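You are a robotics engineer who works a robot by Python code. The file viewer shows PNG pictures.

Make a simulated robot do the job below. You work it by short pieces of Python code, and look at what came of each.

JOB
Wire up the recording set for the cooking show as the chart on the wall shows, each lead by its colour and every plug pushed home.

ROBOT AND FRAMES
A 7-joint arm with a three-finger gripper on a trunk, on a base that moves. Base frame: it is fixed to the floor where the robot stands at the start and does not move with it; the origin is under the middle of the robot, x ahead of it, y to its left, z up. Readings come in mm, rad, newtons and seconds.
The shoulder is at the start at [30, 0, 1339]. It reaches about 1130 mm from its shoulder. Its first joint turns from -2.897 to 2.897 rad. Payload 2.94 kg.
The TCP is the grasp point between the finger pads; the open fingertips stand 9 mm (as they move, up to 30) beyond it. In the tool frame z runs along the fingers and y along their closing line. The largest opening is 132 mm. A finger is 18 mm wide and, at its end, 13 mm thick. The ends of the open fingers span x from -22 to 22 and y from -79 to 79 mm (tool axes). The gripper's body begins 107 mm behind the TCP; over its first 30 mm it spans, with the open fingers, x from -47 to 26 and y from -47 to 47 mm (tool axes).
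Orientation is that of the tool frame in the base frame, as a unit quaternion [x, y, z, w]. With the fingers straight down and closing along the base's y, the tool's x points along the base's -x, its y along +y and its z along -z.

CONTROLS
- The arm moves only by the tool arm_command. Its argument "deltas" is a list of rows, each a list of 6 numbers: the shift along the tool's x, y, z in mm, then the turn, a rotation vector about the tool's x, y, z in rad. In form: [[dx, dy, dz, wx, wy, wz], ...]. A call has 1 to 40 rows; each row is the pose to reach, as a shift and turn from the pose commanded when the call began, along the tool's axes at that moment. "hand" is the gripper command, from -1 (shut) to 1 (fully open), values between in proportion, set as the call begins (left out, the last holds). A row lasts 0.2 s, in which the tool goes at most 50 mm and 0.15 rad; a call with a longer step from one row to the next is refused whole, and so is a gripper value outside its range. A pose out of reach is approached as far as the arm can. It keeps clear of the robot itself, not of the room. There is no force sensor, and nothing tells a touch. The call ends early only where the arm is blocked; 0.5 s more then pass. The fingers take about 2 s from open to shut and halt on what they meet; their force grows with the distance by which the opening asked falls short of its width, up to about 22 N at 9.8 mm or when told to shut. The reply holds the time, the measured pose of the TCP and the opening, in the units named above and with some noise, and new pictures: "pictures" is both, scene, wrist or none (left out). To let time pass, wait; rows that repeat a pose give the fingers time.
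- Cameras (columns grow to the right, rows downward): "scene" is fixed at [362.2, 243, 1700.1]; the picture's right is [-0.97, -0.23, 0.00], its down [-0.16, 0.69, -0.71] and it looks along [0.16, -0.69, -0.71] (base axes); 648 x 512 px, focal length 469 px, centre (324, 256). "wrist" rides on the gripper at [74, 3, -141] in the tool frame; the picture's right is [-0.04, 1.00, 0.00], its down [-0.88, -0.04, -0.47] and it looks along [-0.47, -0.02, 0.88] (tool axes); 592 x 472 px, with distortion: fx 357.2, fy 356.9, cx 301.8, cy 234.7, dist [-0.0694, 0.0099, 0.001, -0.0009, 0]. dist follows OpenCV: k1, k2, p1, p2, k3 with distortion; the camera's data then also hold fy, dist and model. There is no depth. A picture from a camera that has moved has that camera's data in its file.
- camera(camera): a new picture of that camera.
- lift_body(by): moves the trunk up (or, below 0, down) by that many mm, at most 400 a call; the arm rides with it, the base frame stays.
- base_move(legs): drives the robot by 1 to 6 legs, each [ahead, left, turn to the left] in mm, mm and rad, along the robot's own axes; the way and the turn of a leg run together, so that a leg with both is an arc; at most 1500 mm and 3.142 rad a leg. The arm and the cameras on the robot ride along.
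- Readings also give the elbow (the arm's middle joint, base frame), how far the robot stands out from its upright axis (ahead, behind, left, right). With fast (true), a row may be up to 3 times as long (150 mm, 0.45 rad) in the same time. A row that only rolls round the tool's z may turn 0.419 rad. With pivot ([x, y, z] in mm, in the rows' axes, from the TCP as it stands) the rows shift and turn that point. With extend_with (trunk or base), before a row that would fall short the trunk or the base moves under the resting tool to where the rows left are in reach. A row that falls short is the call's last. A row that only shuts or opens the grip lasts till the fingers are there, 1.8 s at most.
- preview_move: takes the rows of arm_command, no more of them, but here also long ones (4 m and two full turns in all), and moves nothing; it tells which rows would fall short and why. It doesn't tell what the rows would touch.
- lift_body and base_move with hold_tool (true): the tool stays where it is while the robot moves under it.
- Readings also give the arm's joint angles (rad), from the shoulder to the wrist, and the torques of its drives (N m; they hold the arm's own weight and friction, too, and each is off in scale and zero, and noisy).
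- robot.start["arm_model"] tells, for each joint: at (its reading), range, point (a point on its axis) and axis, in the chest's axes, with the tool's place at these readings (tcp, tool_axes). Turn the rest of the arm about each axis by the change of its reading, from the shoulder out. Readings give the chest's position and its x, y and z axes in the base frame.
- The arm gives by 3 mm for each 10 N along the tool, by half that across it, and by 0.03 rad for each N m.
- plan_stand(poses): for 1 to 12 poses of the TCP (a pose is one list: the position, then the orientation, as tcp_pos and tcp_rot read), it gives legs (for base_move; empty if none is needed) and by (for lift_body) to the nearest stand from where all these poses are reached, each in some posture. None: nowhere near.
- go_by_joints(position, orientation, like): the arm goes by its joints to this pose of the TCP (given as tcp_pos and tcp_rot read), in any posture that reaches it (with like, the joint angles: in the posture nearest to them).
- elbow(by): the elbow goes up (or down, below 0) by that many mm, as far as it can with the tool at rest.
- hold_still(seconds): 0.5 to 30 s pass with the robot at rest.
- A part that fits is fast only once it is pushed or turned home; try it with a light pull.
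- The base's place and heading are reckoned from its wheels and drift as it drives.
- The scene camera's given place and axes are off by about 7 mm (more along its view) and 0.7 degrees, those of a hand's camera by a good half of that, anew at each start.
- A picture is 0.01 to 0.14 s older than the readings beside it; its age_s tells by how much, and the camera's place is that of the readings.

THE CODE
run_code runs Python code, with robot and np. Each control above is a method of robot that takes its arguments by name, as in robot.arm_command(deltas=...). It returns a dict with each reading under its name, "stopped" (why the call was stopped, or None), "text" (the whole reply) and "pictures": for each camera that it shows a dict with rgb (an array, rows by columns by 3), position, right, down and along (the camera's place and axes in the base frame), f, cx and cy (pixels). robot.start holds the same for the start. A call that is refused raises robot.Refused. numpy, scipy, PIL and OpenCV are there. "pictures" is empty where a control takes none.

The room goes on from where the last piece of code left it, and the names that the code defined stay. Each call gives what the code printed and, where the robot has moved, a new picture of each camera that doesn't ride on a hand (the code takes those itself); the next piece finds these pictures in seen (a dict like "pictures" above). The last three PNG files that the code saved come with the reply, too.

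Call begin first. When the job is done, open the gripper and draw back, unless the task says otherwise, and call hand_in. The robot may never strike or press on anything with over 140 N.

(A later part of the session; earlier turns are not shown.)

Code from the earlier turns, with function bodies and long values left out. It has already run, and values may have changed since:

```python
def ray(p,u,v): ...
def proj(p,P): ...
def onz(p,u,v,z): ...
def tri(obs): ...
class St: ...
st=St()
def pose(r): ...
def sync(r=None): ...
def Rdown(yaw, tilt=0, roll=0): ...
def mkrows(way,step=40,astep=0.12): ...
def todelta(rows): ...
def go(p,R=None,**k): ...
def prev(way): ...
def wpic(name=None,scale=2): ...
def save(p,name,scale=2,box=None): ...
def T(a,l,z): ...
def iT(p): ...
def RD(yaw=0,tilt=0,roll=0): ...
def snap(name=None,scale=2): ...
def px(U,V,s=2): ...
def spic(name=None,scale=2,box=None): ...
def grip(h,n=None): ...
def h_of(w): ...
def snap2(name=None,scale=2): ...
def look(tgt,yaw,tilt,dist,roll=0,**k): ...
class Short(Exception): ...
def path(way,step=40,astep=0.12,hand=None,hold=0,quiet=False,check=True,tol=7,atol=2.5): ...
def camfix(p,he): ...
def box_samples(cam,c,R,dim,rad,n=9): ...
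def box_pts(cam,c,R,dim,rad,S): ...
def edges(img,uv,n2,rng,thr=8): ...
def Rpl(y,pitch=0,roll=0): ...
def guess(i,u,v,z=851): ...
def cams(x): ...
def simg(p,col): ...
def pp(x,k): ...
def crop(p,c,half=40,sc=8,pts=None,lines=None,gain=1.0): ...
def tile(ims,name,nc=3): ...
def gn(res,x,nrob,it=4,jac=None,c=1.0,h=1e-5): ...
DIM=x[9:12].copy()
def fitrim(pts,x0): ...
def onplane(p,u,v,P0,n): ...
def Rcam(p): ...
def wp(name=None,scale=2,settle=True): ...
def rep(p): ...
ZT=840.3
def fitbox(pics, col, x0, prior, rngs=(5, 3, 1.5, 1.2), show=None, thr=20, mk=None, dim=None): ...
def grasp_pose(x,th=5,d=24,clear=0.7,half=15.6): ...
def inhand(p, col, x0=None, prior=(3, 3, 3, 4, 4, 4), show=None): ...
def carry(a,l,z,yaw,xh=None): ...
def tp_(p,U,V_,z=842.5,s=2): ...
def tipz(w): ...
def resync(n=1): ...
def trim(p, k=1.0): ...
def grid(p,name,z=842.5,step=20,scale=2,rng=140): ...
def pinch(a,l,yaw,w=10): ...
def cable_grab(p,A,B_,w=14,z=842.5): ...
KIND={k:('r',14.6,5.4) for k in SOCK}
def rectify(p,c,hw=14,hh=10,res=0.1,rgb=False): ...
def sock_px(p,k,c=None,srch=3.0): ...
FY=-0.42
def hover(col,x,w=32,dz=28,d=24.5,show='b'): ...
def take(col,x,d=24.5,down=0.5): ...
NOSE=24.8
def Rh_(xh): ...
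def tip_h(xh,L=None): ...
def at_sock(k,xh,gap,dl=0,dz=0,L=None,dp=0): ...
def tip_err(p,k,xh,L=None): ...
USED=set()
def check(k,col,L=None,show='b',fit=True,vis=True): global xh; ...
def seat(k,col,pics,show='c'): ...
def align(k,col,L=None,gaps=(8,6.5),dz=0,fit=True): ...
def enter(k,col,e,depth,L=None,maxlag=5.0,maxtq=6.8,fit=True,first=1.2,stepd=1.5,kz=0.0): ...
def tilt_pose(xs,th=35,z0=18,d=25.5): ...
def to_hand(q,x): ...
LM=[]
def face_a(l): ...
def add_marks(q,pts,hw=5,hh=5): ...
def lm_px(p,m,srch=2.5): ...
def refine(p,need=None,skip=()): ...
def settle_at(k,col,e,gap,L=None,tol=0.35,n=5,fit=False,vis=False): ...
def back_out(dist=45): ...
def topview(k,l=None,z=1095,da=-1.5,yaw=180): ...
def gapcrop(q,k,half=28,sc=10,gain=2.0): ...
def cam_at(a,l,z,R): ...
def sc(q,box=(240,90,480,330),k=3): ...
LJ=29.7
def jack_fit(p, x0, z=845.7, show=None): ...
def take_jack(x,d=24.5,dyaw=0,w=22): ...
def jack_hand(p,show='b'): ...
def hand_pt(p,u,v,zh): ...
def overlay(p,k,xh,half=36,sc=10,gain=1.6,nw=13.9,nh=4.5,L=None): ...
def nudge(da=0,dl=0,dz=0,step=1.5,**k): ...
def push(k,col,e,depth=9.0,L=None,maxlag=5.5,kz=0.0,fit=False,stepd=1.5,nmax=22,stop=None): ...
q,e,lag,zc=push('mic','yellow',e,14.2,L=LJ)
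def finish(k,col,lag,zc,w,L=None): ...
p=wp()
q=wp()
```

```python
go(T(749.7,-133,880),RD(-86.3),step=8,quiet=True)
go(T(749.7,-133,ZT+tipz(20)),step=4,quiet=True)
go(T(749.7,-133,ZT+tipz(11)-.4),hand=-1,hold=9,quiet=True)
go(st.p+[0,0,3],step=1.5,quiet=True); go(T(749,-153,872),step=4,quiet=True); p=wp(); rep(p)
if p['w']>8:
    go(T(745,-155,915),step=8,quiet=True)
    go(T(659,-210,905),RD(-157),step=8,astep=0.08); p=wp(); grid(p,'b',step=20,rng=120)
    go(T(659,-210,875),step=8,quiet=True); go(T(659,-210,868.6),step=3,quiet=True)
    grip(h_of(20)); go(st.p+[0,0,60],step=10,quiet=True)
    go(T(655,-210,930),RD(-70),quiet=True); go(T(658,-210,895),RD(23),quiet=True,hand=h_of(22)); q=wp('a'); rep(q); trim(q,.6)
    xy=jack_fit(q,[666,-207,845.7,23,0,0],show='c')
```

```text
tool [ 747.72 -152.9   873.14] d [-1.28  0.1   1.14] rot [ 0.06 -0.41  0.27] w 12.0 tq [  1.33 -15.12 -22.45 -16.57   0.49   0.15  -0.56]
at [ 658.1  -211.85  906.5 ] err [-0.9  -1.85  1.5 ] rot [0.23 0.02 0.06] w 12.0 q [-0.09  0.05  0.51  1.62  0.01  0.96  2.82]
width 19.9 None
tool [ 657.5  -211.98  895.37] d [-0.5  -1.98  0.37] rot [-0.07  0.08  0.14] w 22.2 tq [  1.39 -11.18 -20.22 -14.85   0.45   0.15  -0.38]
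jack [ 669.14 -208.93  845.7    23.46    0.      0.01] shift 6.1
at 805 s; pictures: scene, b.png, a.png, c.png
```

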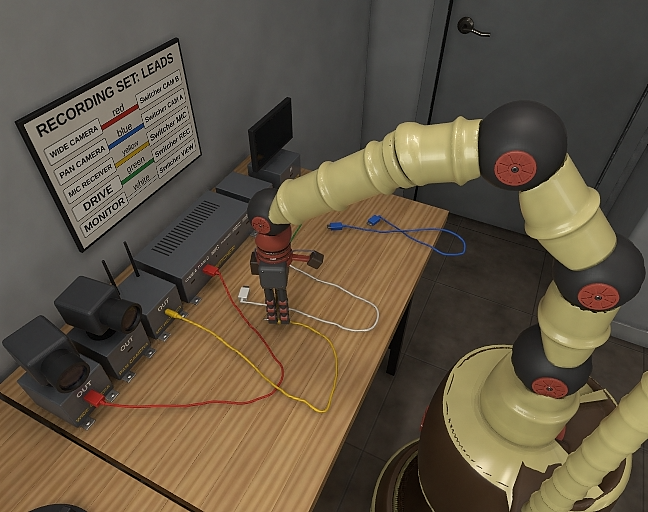

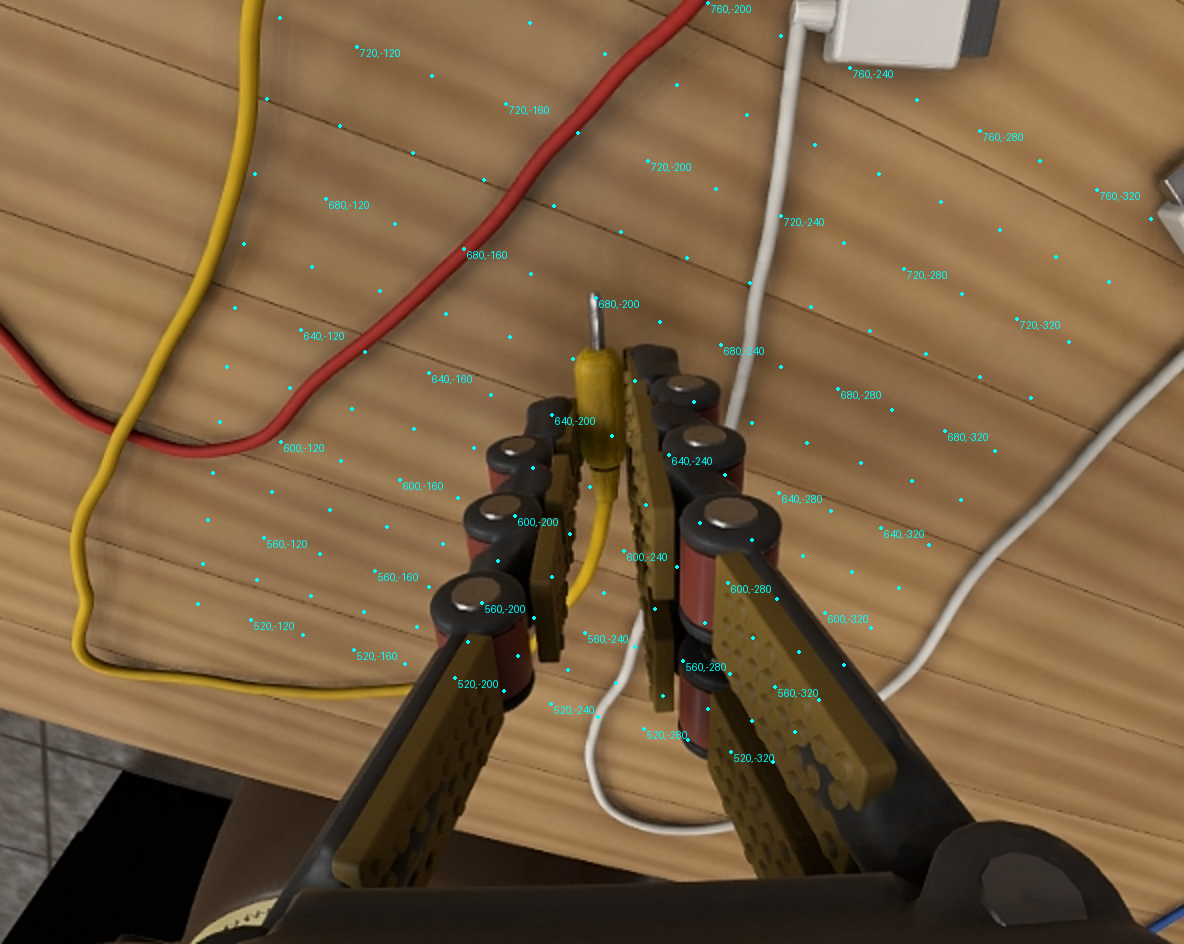

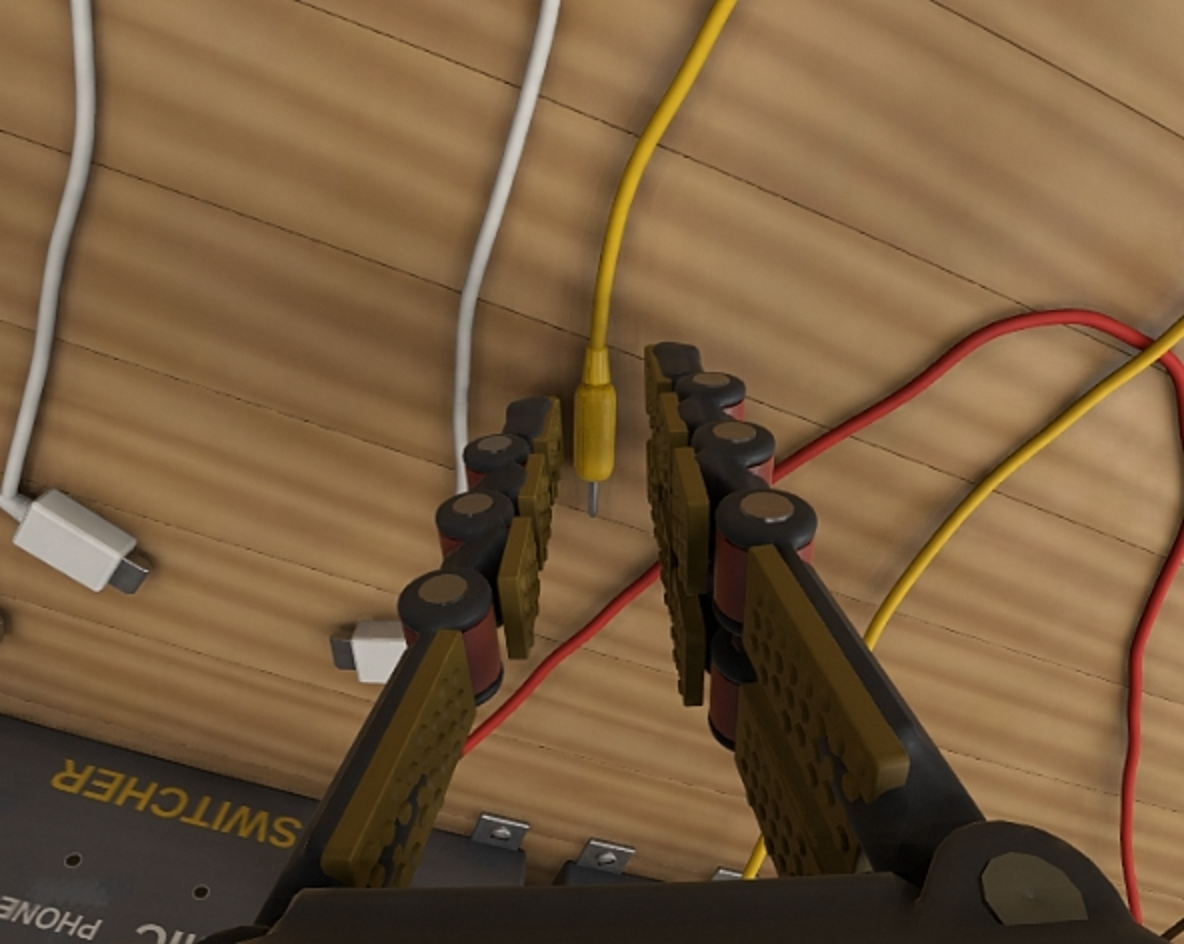

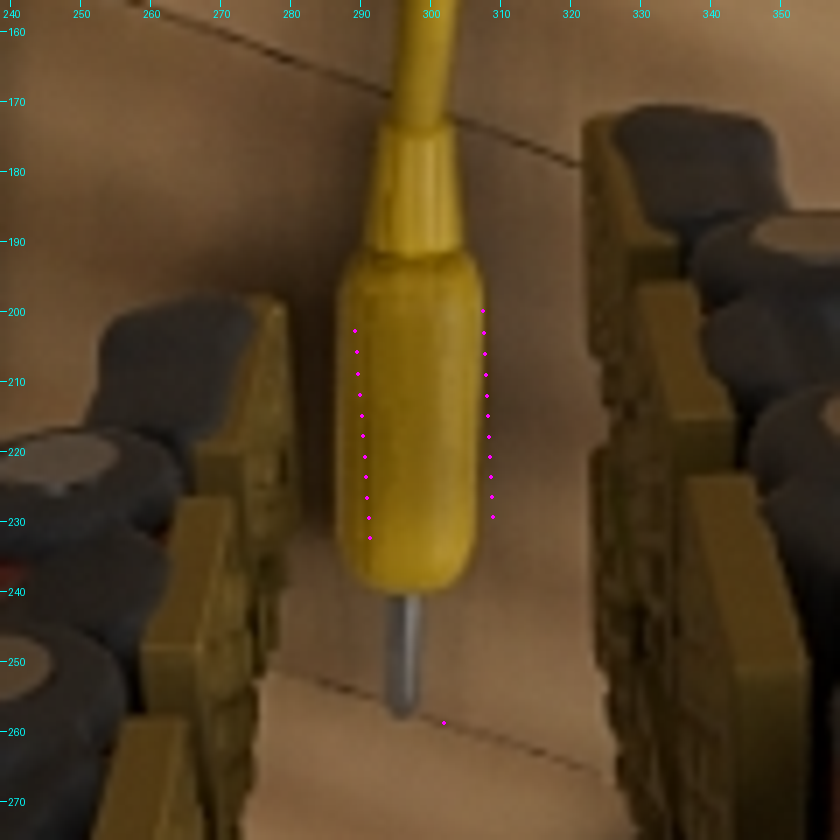

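```python
t1=iT(onz(q,295.9,258.2,845.7));t2=iT(onz(q,298.1,173,845.7));d_=(t1-t2)/np.linalg.norm(t1-t2);print(np.linalg.norm(t1-t2))
xy=np.r_[t1-d_*(LJ+.3),np.degrees(np.arctan2(d_[1],d_[0])),0,0];print(xy)
p1,p2=take_jack(xy,w=20)
tile([crop(p1,(302,235),60,7,gain=1.3),crop(p2,(302,235),60,7,gain=1.3)],'b')
```

```text
56.044113192086485
[ 668.88 -210.51  845.7    18.84    0.      0.  ]
tool [ 662.23 -214.17  868.15] d [ 1.29 -0.34  0.2 ] rot [-0.01 -0.2   0.25] w 12.0 tq [  0.15 -11.08 -20.02 -14.16   0.44   0.16  -0.48]
tool [ 661.3  -214.61  893.84] d [ 0.36 -0.79 -0.11] rot [-0.05 -0.21  0.17] w 12.0 tq [  0.65 -12.09 -20.27 -15.81   0.48   0.17  -0.52]
at 813 s; pictures: scene, a.png, b.png
```

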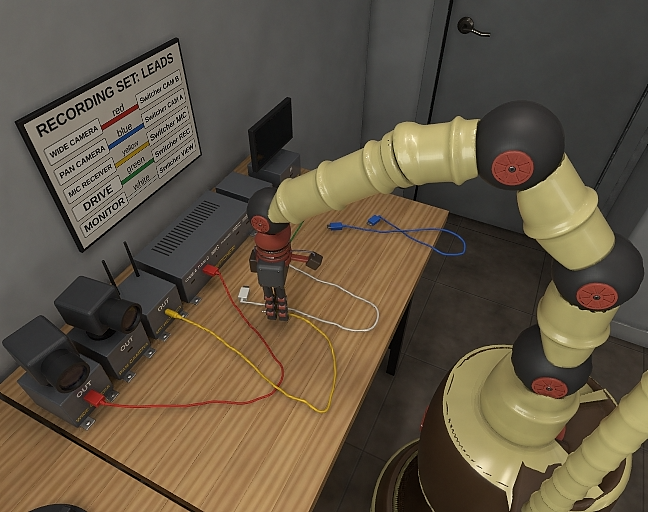

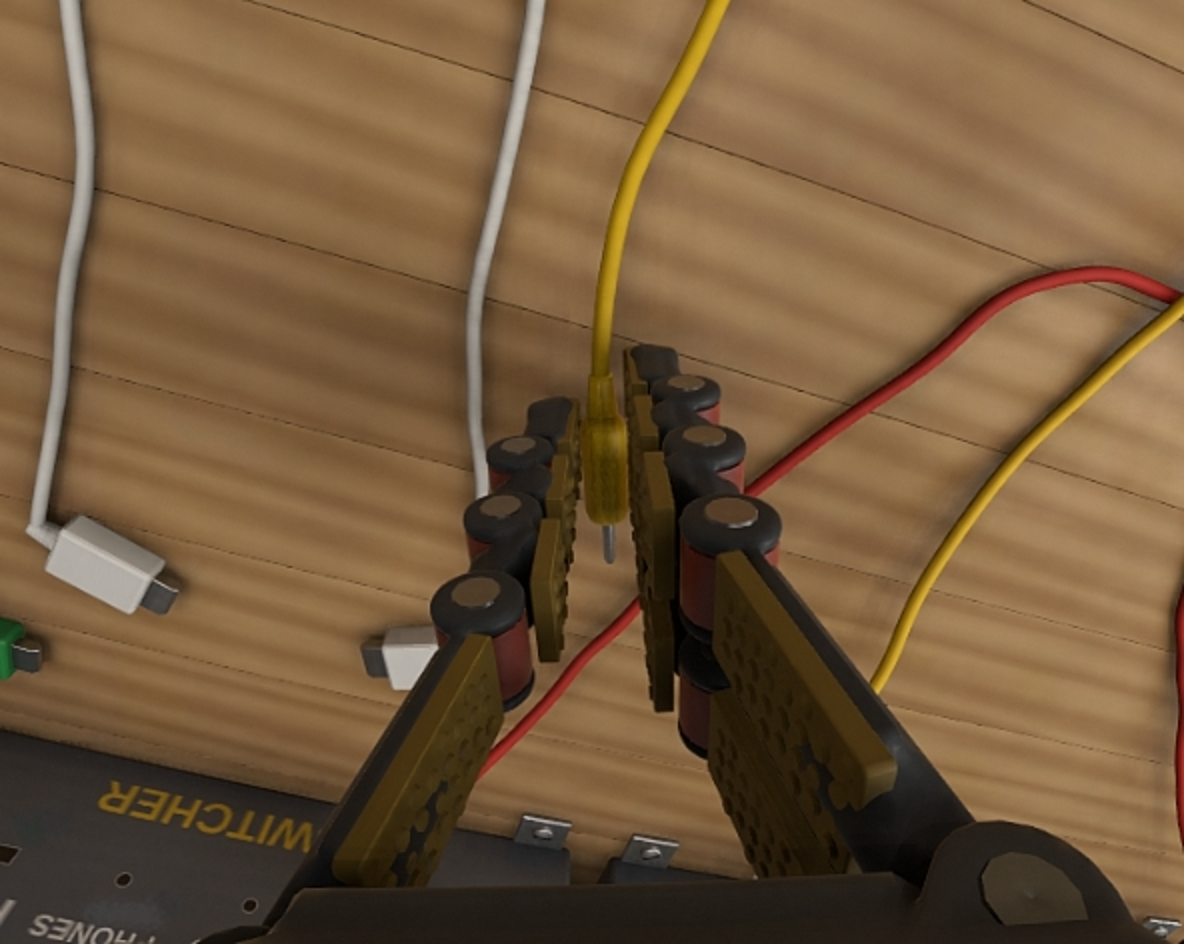

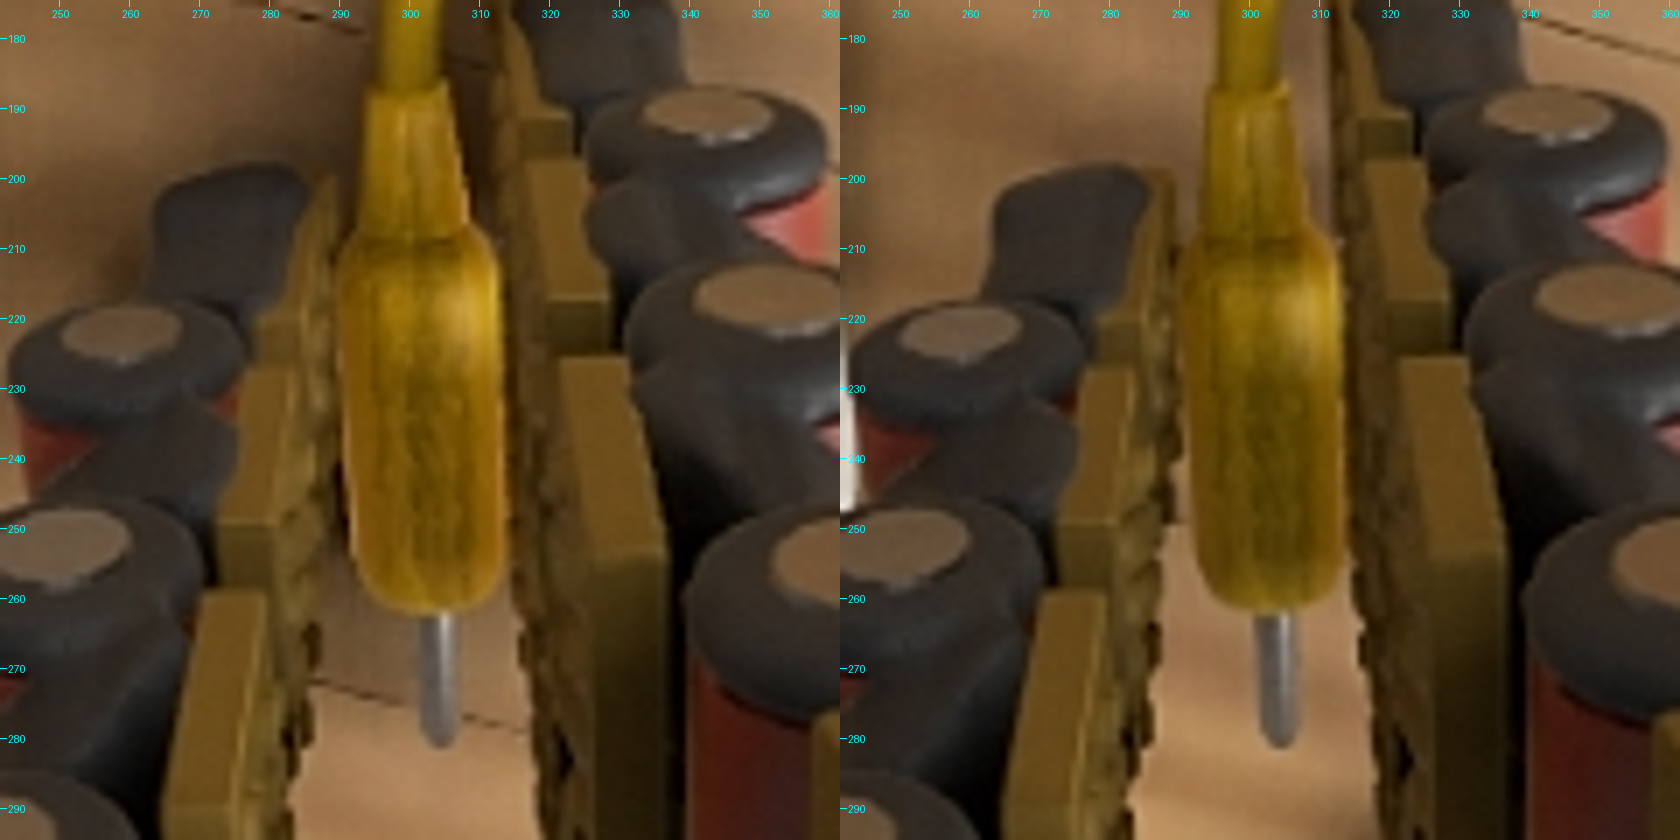

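```python
tipH=hand_pt(p2,304.4,281.4,-23.2);tailH=hand_pt(p2,299.6,187,-23.2)
yw=np.degrees(np.arctan2(*(tipH-tailH)[[1,0]]))
xh0=np.array([tipH[0]-0.3-LJ,tipH[1]-LJ*np.sin(np.radians(yw)),-23.2,yw,0,0]);xh=xh0.copy();print(xh0)
go(st.p+[0,0,30],step=10,quiet=True)
path([(T(730,-280,925),RD(5)),at_sock('MIC',xh,35,dz=3,L=LJ)],step=15,astep=0.08,quiet=True)
q,e,ang=align('MIC','yellow',L=LJ,fit=False,gaps=(6,)); save(q,'a')
```

```text
[ 10.28  -0.13 -23.2   -0.02   0.     0.  ]
  tip [-8.58 -0.01 -0.47] raw [-8.57  0.06 -0.18] ang [-0.05 -0.12  0.1 ] xh [ 10.28  -0.13 -23.2   -0.02] ['camA', 'MIC', 'REC', 'VIEW'] w 12.0 tq [0.49 0.1 ]
  tip [-5.96  0.13  0.07] raw [-7.48  0.11  0.62] ang [-0.03 -0.14  0.17] xh [ 10.28  -0.13 -23.2   -0.02] ['camA', 'MIC', 'REC', 'VIEW'] w 12.0 tq [0.4  0.12]
at 820 s; pictures: scene, b.png, a.png
```

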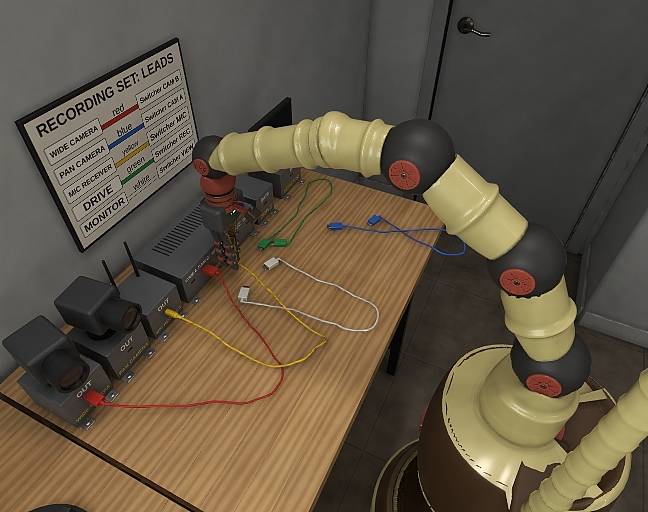

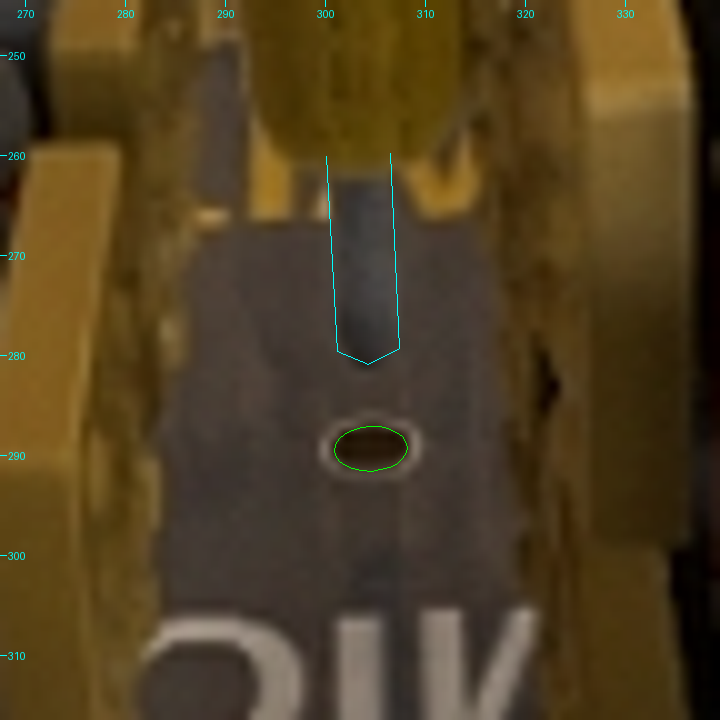

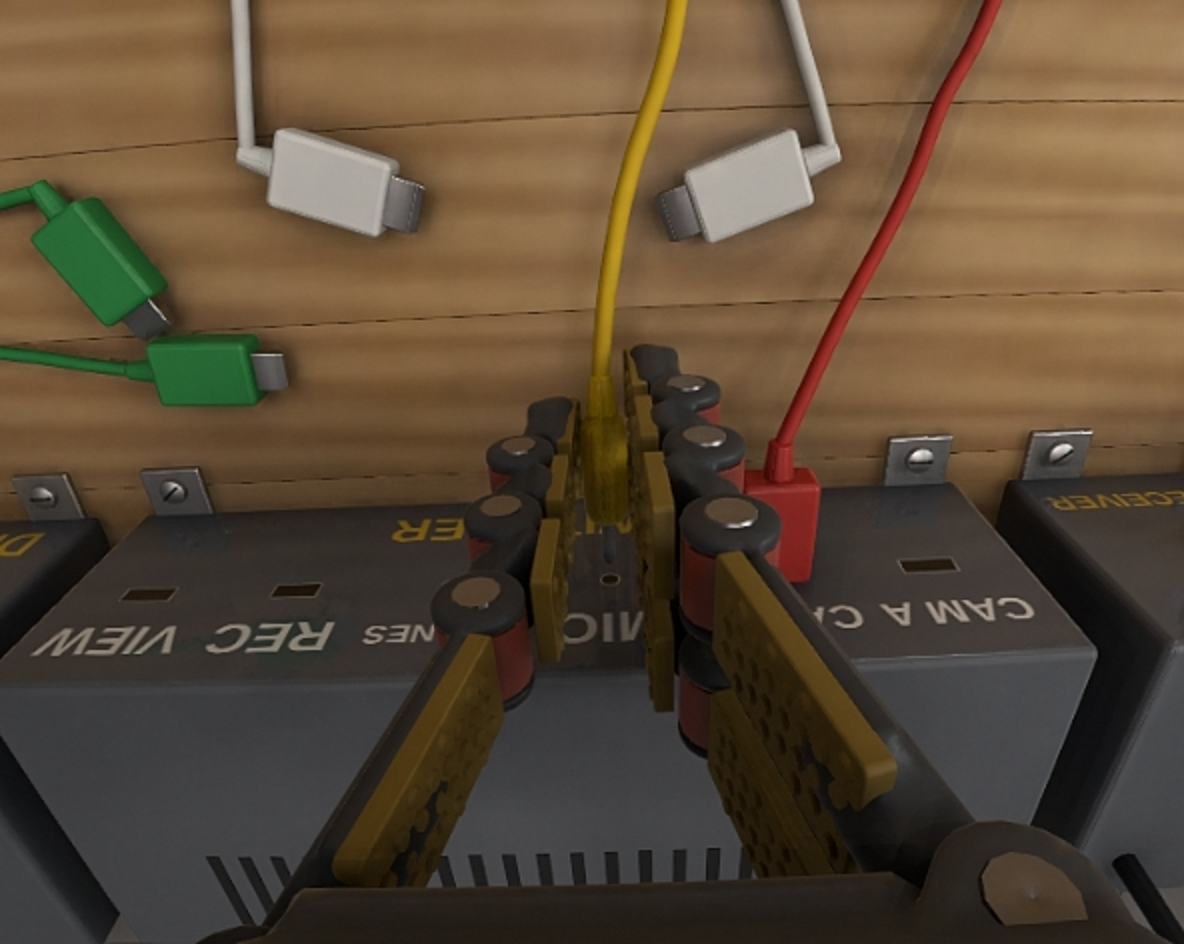

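```python
q,e=settle_at('MIC','yellow',e,1.2,L=LJ,tol=0.4)
q,e,lag,zc=push('MIC','yellow',e,14.2,L=LJ)
if e[0]>13.2:
    finish('MIC','yellow',lag,zc,20,L=LJ); wp('a')
```

```text
tip [-1.77  0.14 -0.13] raw [-1.49 -0.25  0.02] ang [-0.09 -0.06  0.07] xh [ 10.28  -0.13 -23.2   -0.02] ['camA', 'phones', 'REC', 'VIEW'] w 12.0 tq [0.39 0.28]
  tip [ 0.35 -0.31  0.17] raw [ 1.14 -0.64  1.11] ang [-0.04 -0.15  0.16] xh [ 10.28  -0.13 -23.2   -0.02] ['camA', 'phones', 'REC', 'VIEW'] w 12.0 tq [0.39 0.05]
    lag -0.62
  tip [ 1.77 -0.5   0.33] raw [ 1.86 -1.07  0.61] ang [-0.09 -0.01  0.1 ] xh [ 10.28  -0.13 -23.2   -0.02] ['camA', 'phones', 'REC', 'VIEW'] w 12.0 tq [0.45 0.1 ]
    lag -0.54
  tip [ 2.39 -0.4  -0.18] raw [ 2.56 -0.53  1.11] ang [-0.04  0.05  0.14] xh [ 10.28  -0.13 -23.2   -0.02] ['camA', 'phones', 'REC', 'VIEW'] w 12.0 tq [ 0.3  -1.14]
    lag 0.34
  tip [ 4.63 -0.07 -1.02] raw [ 4.87  0.28 -0.64] ang [-0.02  0.27  0.17] xh [ 10.28  -0.13 -23.2   -0.02] ['camA', 'phones', 'REC', 'VIEW'] w 12.0 tq [ 0.28 -0.68]
    lag -0.4
  tip [ 4.96 -0.03 -0.9 ] raw [ 5.19  0.22 -0.69] ang [-0.01  0.34  0.18] xh [ 10.28  -0.13 -23.2   -0.02] ['camA', 'phones', 'REC', 'VIEW'] w 12.0 tq [ 0.3  -1.71]
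    lag 0.77
  tip [ 5.82 -0.07 -0.93] raw [ 6.02 -0.37 -0.04] ang [-0.    0.43  0.17] xh [ 10.28  -0.13 -23.2   -0.02] ['camA', 'phones', 'REC', 'VIEW'] w 12.0 tq [ 0.45 -2.09]
    lag 1.41
  tip [ 8.02  0.02 -0.82] raw [ 7.77  0.32 -0.7 ] ang [-0.08  0.29  0.12] xh [ 10.28  -0.13 -23.2   -0.02] ['camA', 'phones', 'REC', 'VIEW'] w 12.0 tq [ 0.32 -1.35]
    lag 0.7
  tip [ 8.78 -0.01 -0.92] raw [ 8.75  0.6  -1.04] ang [0.04 0.46 0.18] xh [ 10.28  -0.13 -23.2   -0.02] ['camA', 'phones', 'REC', 'VIEW'] w 12.0 tq [ 0.13 -2.32]
    lag 1.44
  tip [ 9.67 -0.03 -1.01] raw [ 9.51 -0.37  0.59] ang [-0.    0.56  0.18] xh [ 10.28  -0.13 -23.2   -0.02] ['camA', 'phones', 'REC', 'VIEW'] w 12.0 tq [ 0.33 -3.35]
    lag 2.06
  tip [10.11  0.03 -0.96] raw [ 9.28 -0.91 -0.05] ang [-0.03  0.67  0.1 ] xh [ 10.28  -0.13 -23.2   -0.02] ['camA', 'phones', 'REC', 'VIEW'] w 12.0 tq [ 0.33 -4.01]
    lag 3.12
  tip [10.82  0.   -0.97] raw [10.69 -0.46  0.22] ang [-0.06  0.81  0.12] xh [ 10.28  -0.13 -23.2   -0.02] ['camA', 'phones', 'REC', 'VIEW'] w 12.0 tq [ 0.52 -4.88]
    lag 3.9
  tip [14.46 -0.02 -1.17] raw [15.51  1.21 -1.03] ang [-0.02  0.53  0.13] xh [ 10.28  -0.13 -23.2   -0.02] ['camA', 'phones', 'REC', 'VIEW'] w 12.0 tq [ 0.35 -3.39]
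    lag 1.76
  tip [14.89  0.01 -1.05] raw [14.25  0.27 -0.93] ang [-0.01  0.61  0.1 ] xh [ 10.28  -0.13 -23.2   -0.02] ['camA', 'phones', 'REC', 'VIEW'] w 12.0 tq [ 0.34 -3.77]
    lag 2.84
  tip [14.93  0.02 -1.08] raw [14.84  0.74 -1.23] ang [-0.08  0.71  0.07] xh [ 10.28  -0.13 -23.2   -0.02] ['camA', 'phones', 'REC', 'VIEW'] w 12.0 tq [ 0.48 -5.41]
    lag 4.3
bottomed
  tip [14.94  0.03 -0.97] raw [14.87 -0.32  0.48] ang [-0.08  0.27  0.09] xh [ 10.28  -0.13 -23.2   -0.02] ['camA', 'phones', 'REC', 'VIEW'] w 12.0 tq [ 0.49 -0.83]
  tip [15.    0.   -1.01] raw [15.54  0.09 -0.31] ang [-0.04  0.01  0.1 ] xh [ 10.28  -0.13 -23.2   -0.02] ['camA', 'phones', 'REC', 'VIEW'] w 12.0 tq [0.29 0.72]
width 20.4 None
at 842 s; pictures: scene, b.png, a.png
```

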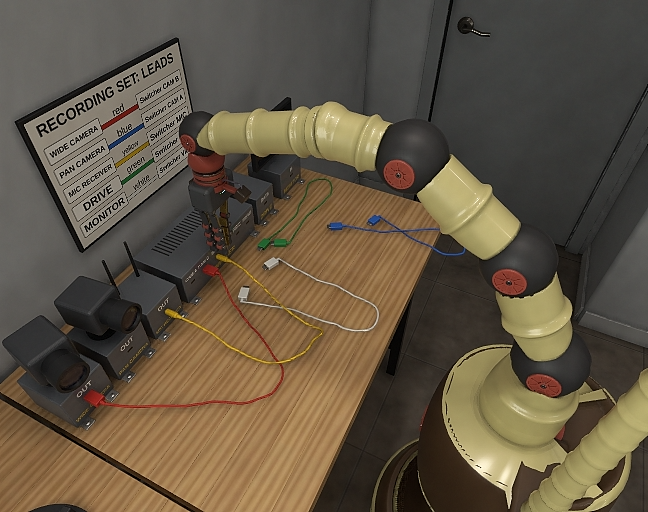

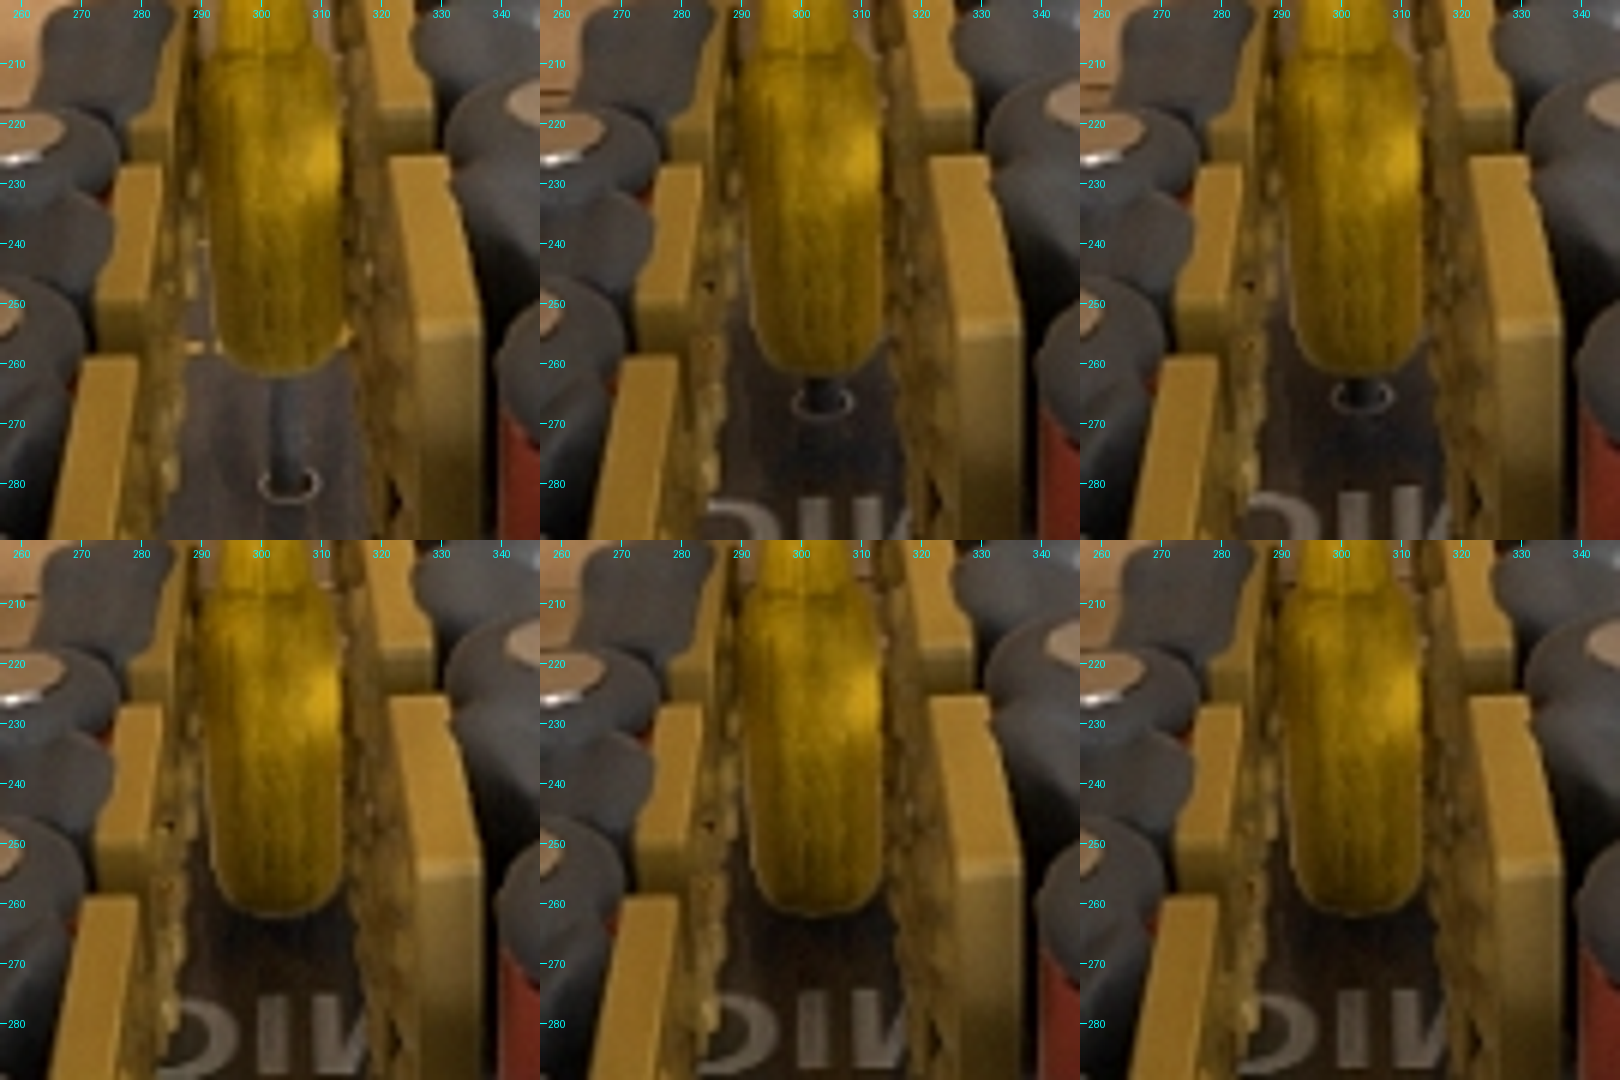

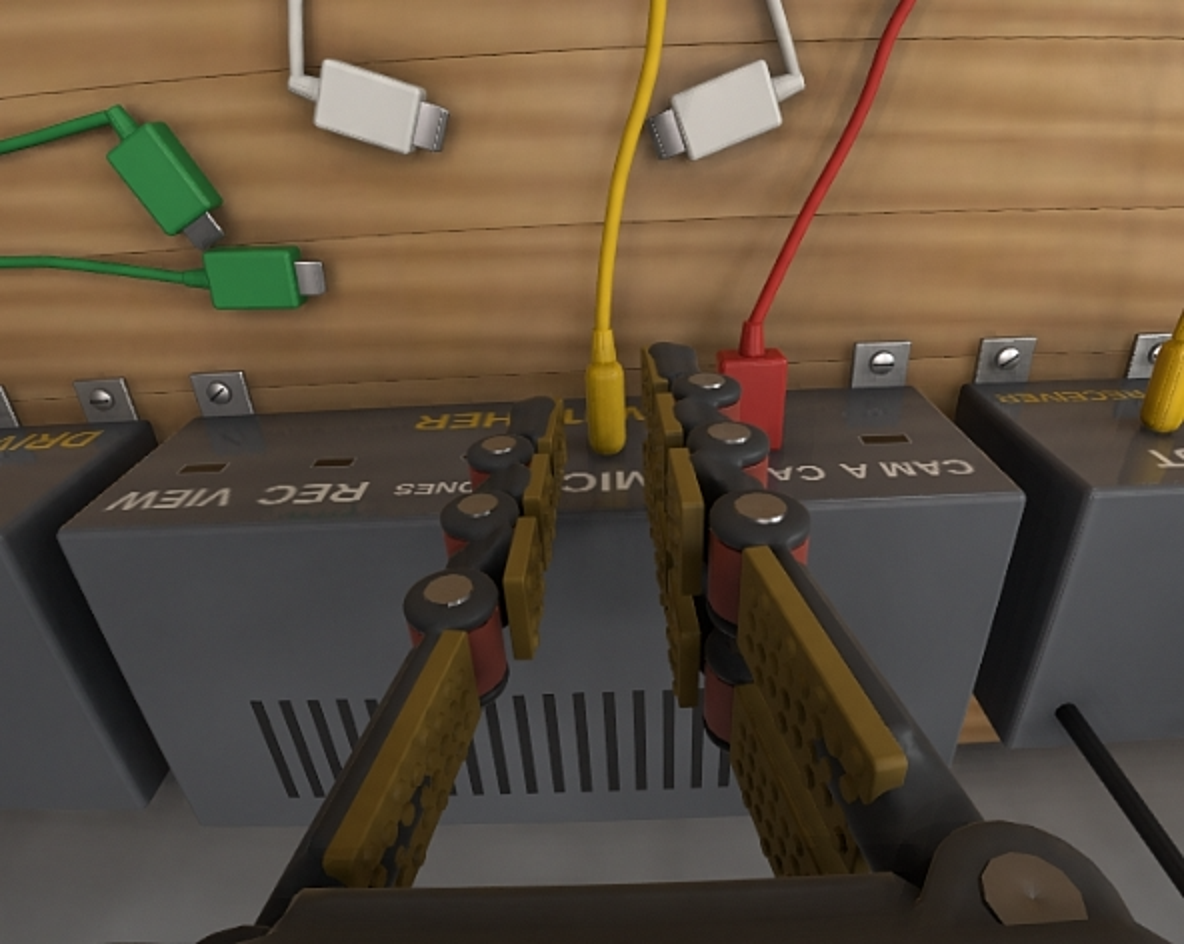

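```python
import inspect
r=robot.camera(camera='scene')
print(r['text'][:1500])
from PIL import Image
Image.fromarray(r['pictures']['scene']['rgb']).resize((1296,1024),Image.LANCZOS).save('scene_now.png')
```

```text
taken
at 842 s; pictures: scene_now.png
```

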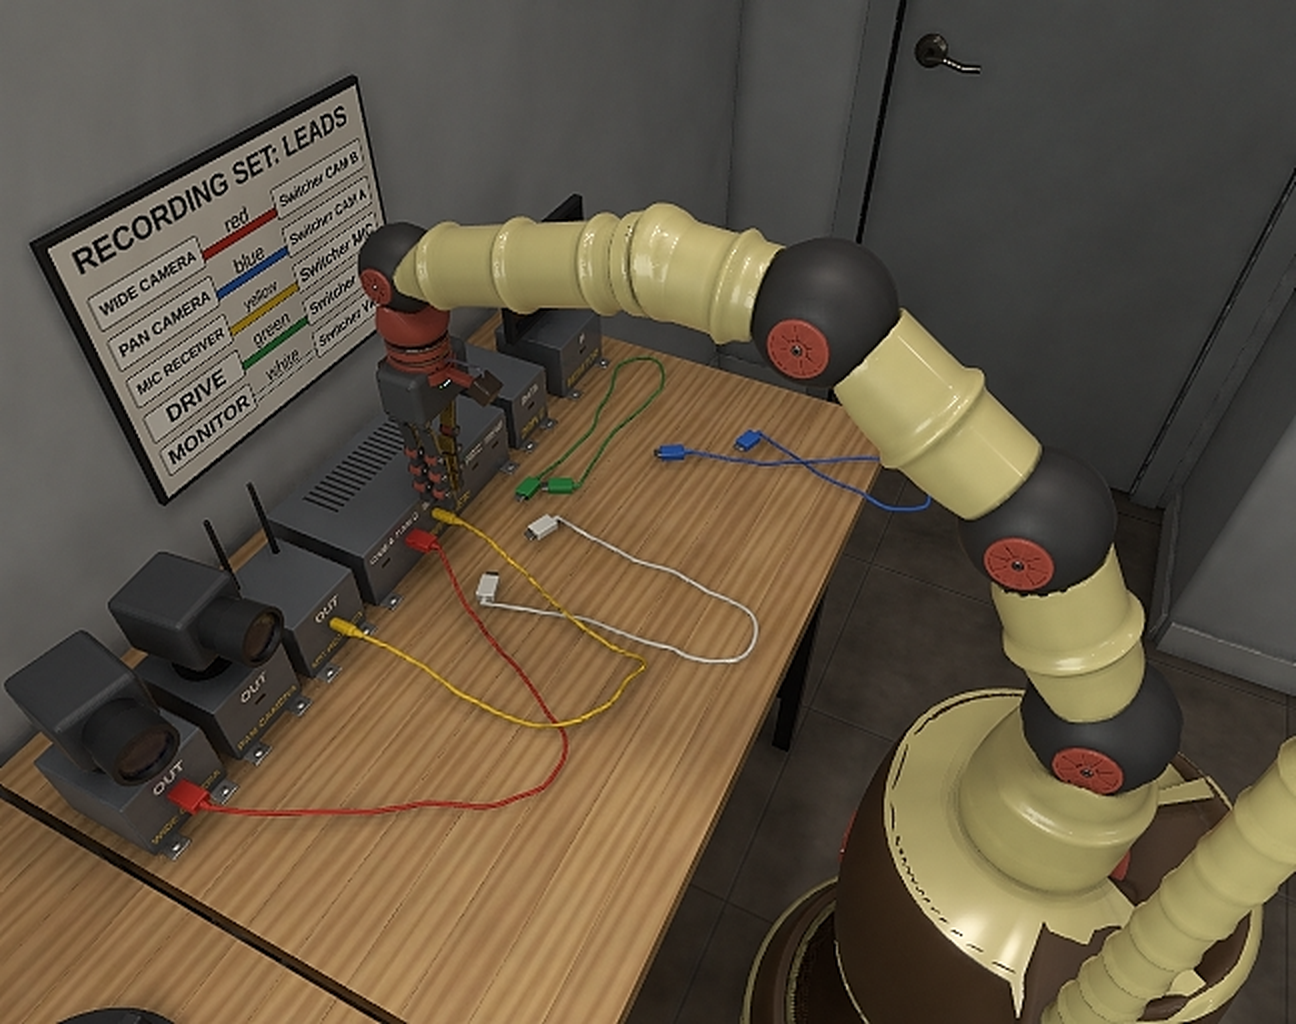

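```python
print(iT(st.p), st.r['text'])
print(KIND, DIM, NOSE, len(LM),[np.round(m[0]) for m in LM])
sp=r['pictures']['scene']; print(sp['position'], iT(sp['position']))
```

```text
[ 846.95 -286.86  958.15] time_s: 842.0
tcp_pos: [760.8, -467.9, 958.8]
tcp_rot: [0.115, 0.993, 0.001, -0.001]
width: 20.4
joint angles: [0.035, 0.525, 0.276, 1.051, 0.002, 1.285, -0.035]
joint torques: [0.74, -18.5, -24.09, -17.21, 0.45, 0.12, -0.55]
elbow: [361.1, -361.7, 1306.6]
trunk travel left (down, up): [-49.0, 491.0]
robot x, y, heading: [38.0, -275.9, -0.23]
stands out: [794.0, 275.0, 270.0, 270.0]
chest position: [45.4, -276.6, 985.9]
chest axes: [[0.9735, -0.2287, -0.0059], [0.2287, 0.9735, -0.0007], [0.0059, -0.0007, 1.0]]
{'wide': ('r', 14.6, 5.4), 'pan': ('r', 14.6, 5.4), 'mic': ('c', 4.2, 4.2), 'camA': ('r', 14.6, 5.4), 'camB': ('r', 14.6, 5.4), 'MIC': ('c', 4.2, 4.2), 'phones': ('c', 4.2, 4.2), 'REC': ('r', 12.6, 5.4), 'VIEW': ('r', 14.6, 5.4), 'drive': ('r', 12.6, 5.4), 'mon': ('r', 14.6, 5.4)} [31.51 20.54 11.5 ] 24.8 5 [array([877., 118., 910.]), array([876.,   9., 910.]), array([876., -23., 859.]), array([877.,  44., 859.]), array([876.,   9., 859.])]
[ 362.1  243.  1700.1] [ 298.99  317.45 1700.1 ]
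at 842 s; pictures: none, as the robot has not moved
```

```python
go(T(830,-287,1010),step=20,quiet=True)
go(T(670,-570,1000),RD(25),step=35,hand=h_of(32))
p=wp(); grid(p,'a',z=846)
```

```text
at [ 669.61 -570.77 1000.3 ] err [-0.39 -0.77  0.3 ] rot [ 0.25 -0.2   0.02] w 32.4 q [ 0.52  0.25  0.34  1.31  0.01  1.23 -0.97]
at 847 s; pictures: scene, a.png
```

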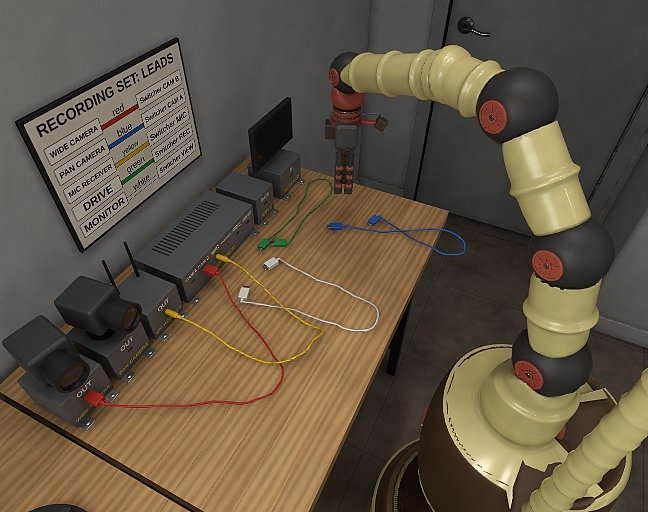

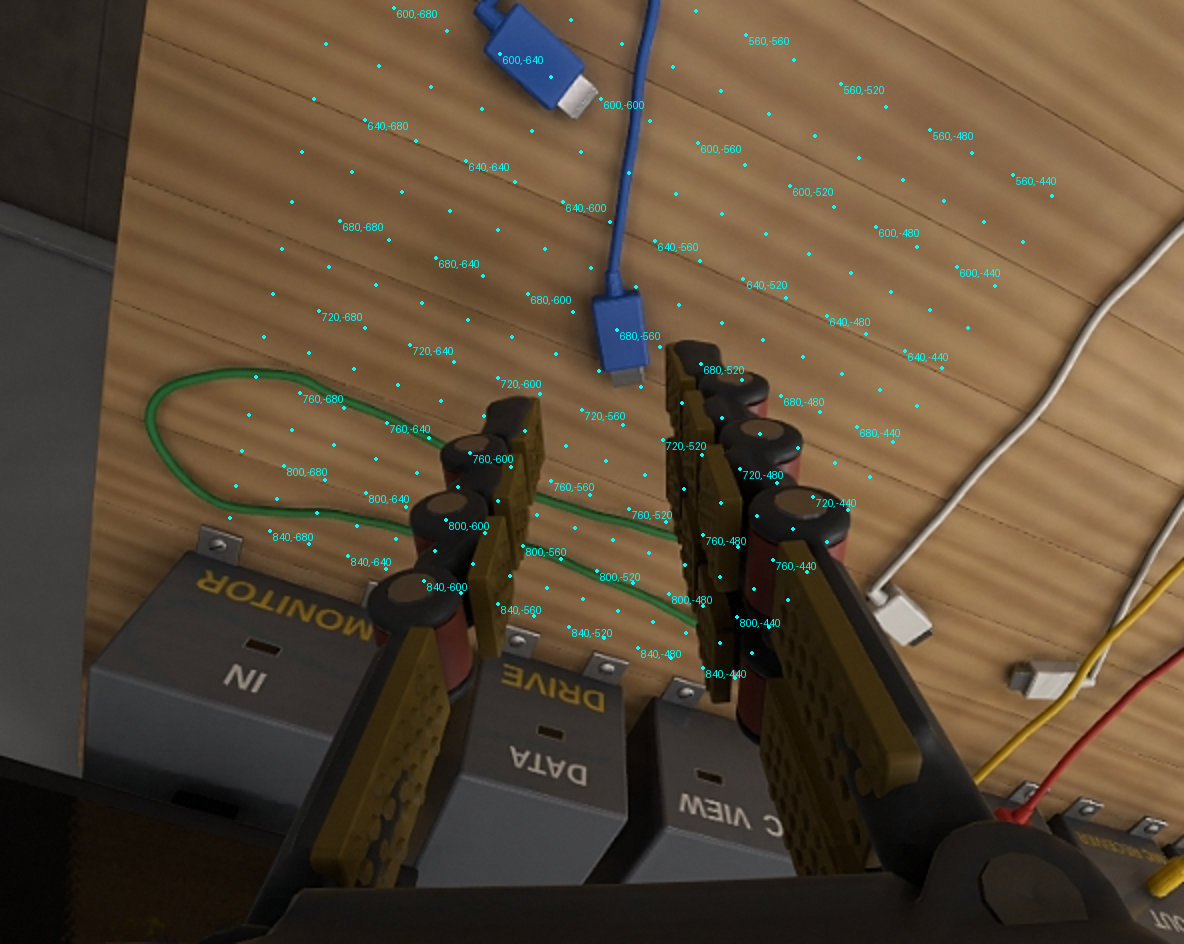

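```python
c1=tp_(p,616,292,851);c2=tp_(p,625,368,851);print(c1,c2,np.degrees(np.arctan2(*(c2-c1)[[1,0]])))
x=fitbox([p],'blue',[*((c1+c2)/2)[:2],846,28,0,0],[8,8,.2,10,1,1],rngs=(9,5,3,1.5,1.2),show='c')
x,p=hover('blue',x)
```

```text
[ 664.15 -566.96  851.  ] [ 693.03 -550.57  851.  ] 29.568527864921677
blue fit [ 679.99 -558.17  846.05   31.43    0.02   -0.16] n 30 med 0.32 sd [0.13 0.12 0.2  0.57 1.   0.97]
tool [ 671.4  -563.05  897.44] d [-1.   -0.24 -0.56] rot [ 0.41  0.02 -0.11] w 32.4 tq [  0.98 -15.37 -22.15 -16.66   0.33   0.24  -0.43]
blue fit [ 678.52 -558.21  846.27   31.3    -0.53   -0.24] n 46 med 0.28 sd [0.11 0.08 0.19 0.31 0.89 0.78]
at 849 s; pictures: scene, c.png, a.png, b.png
```

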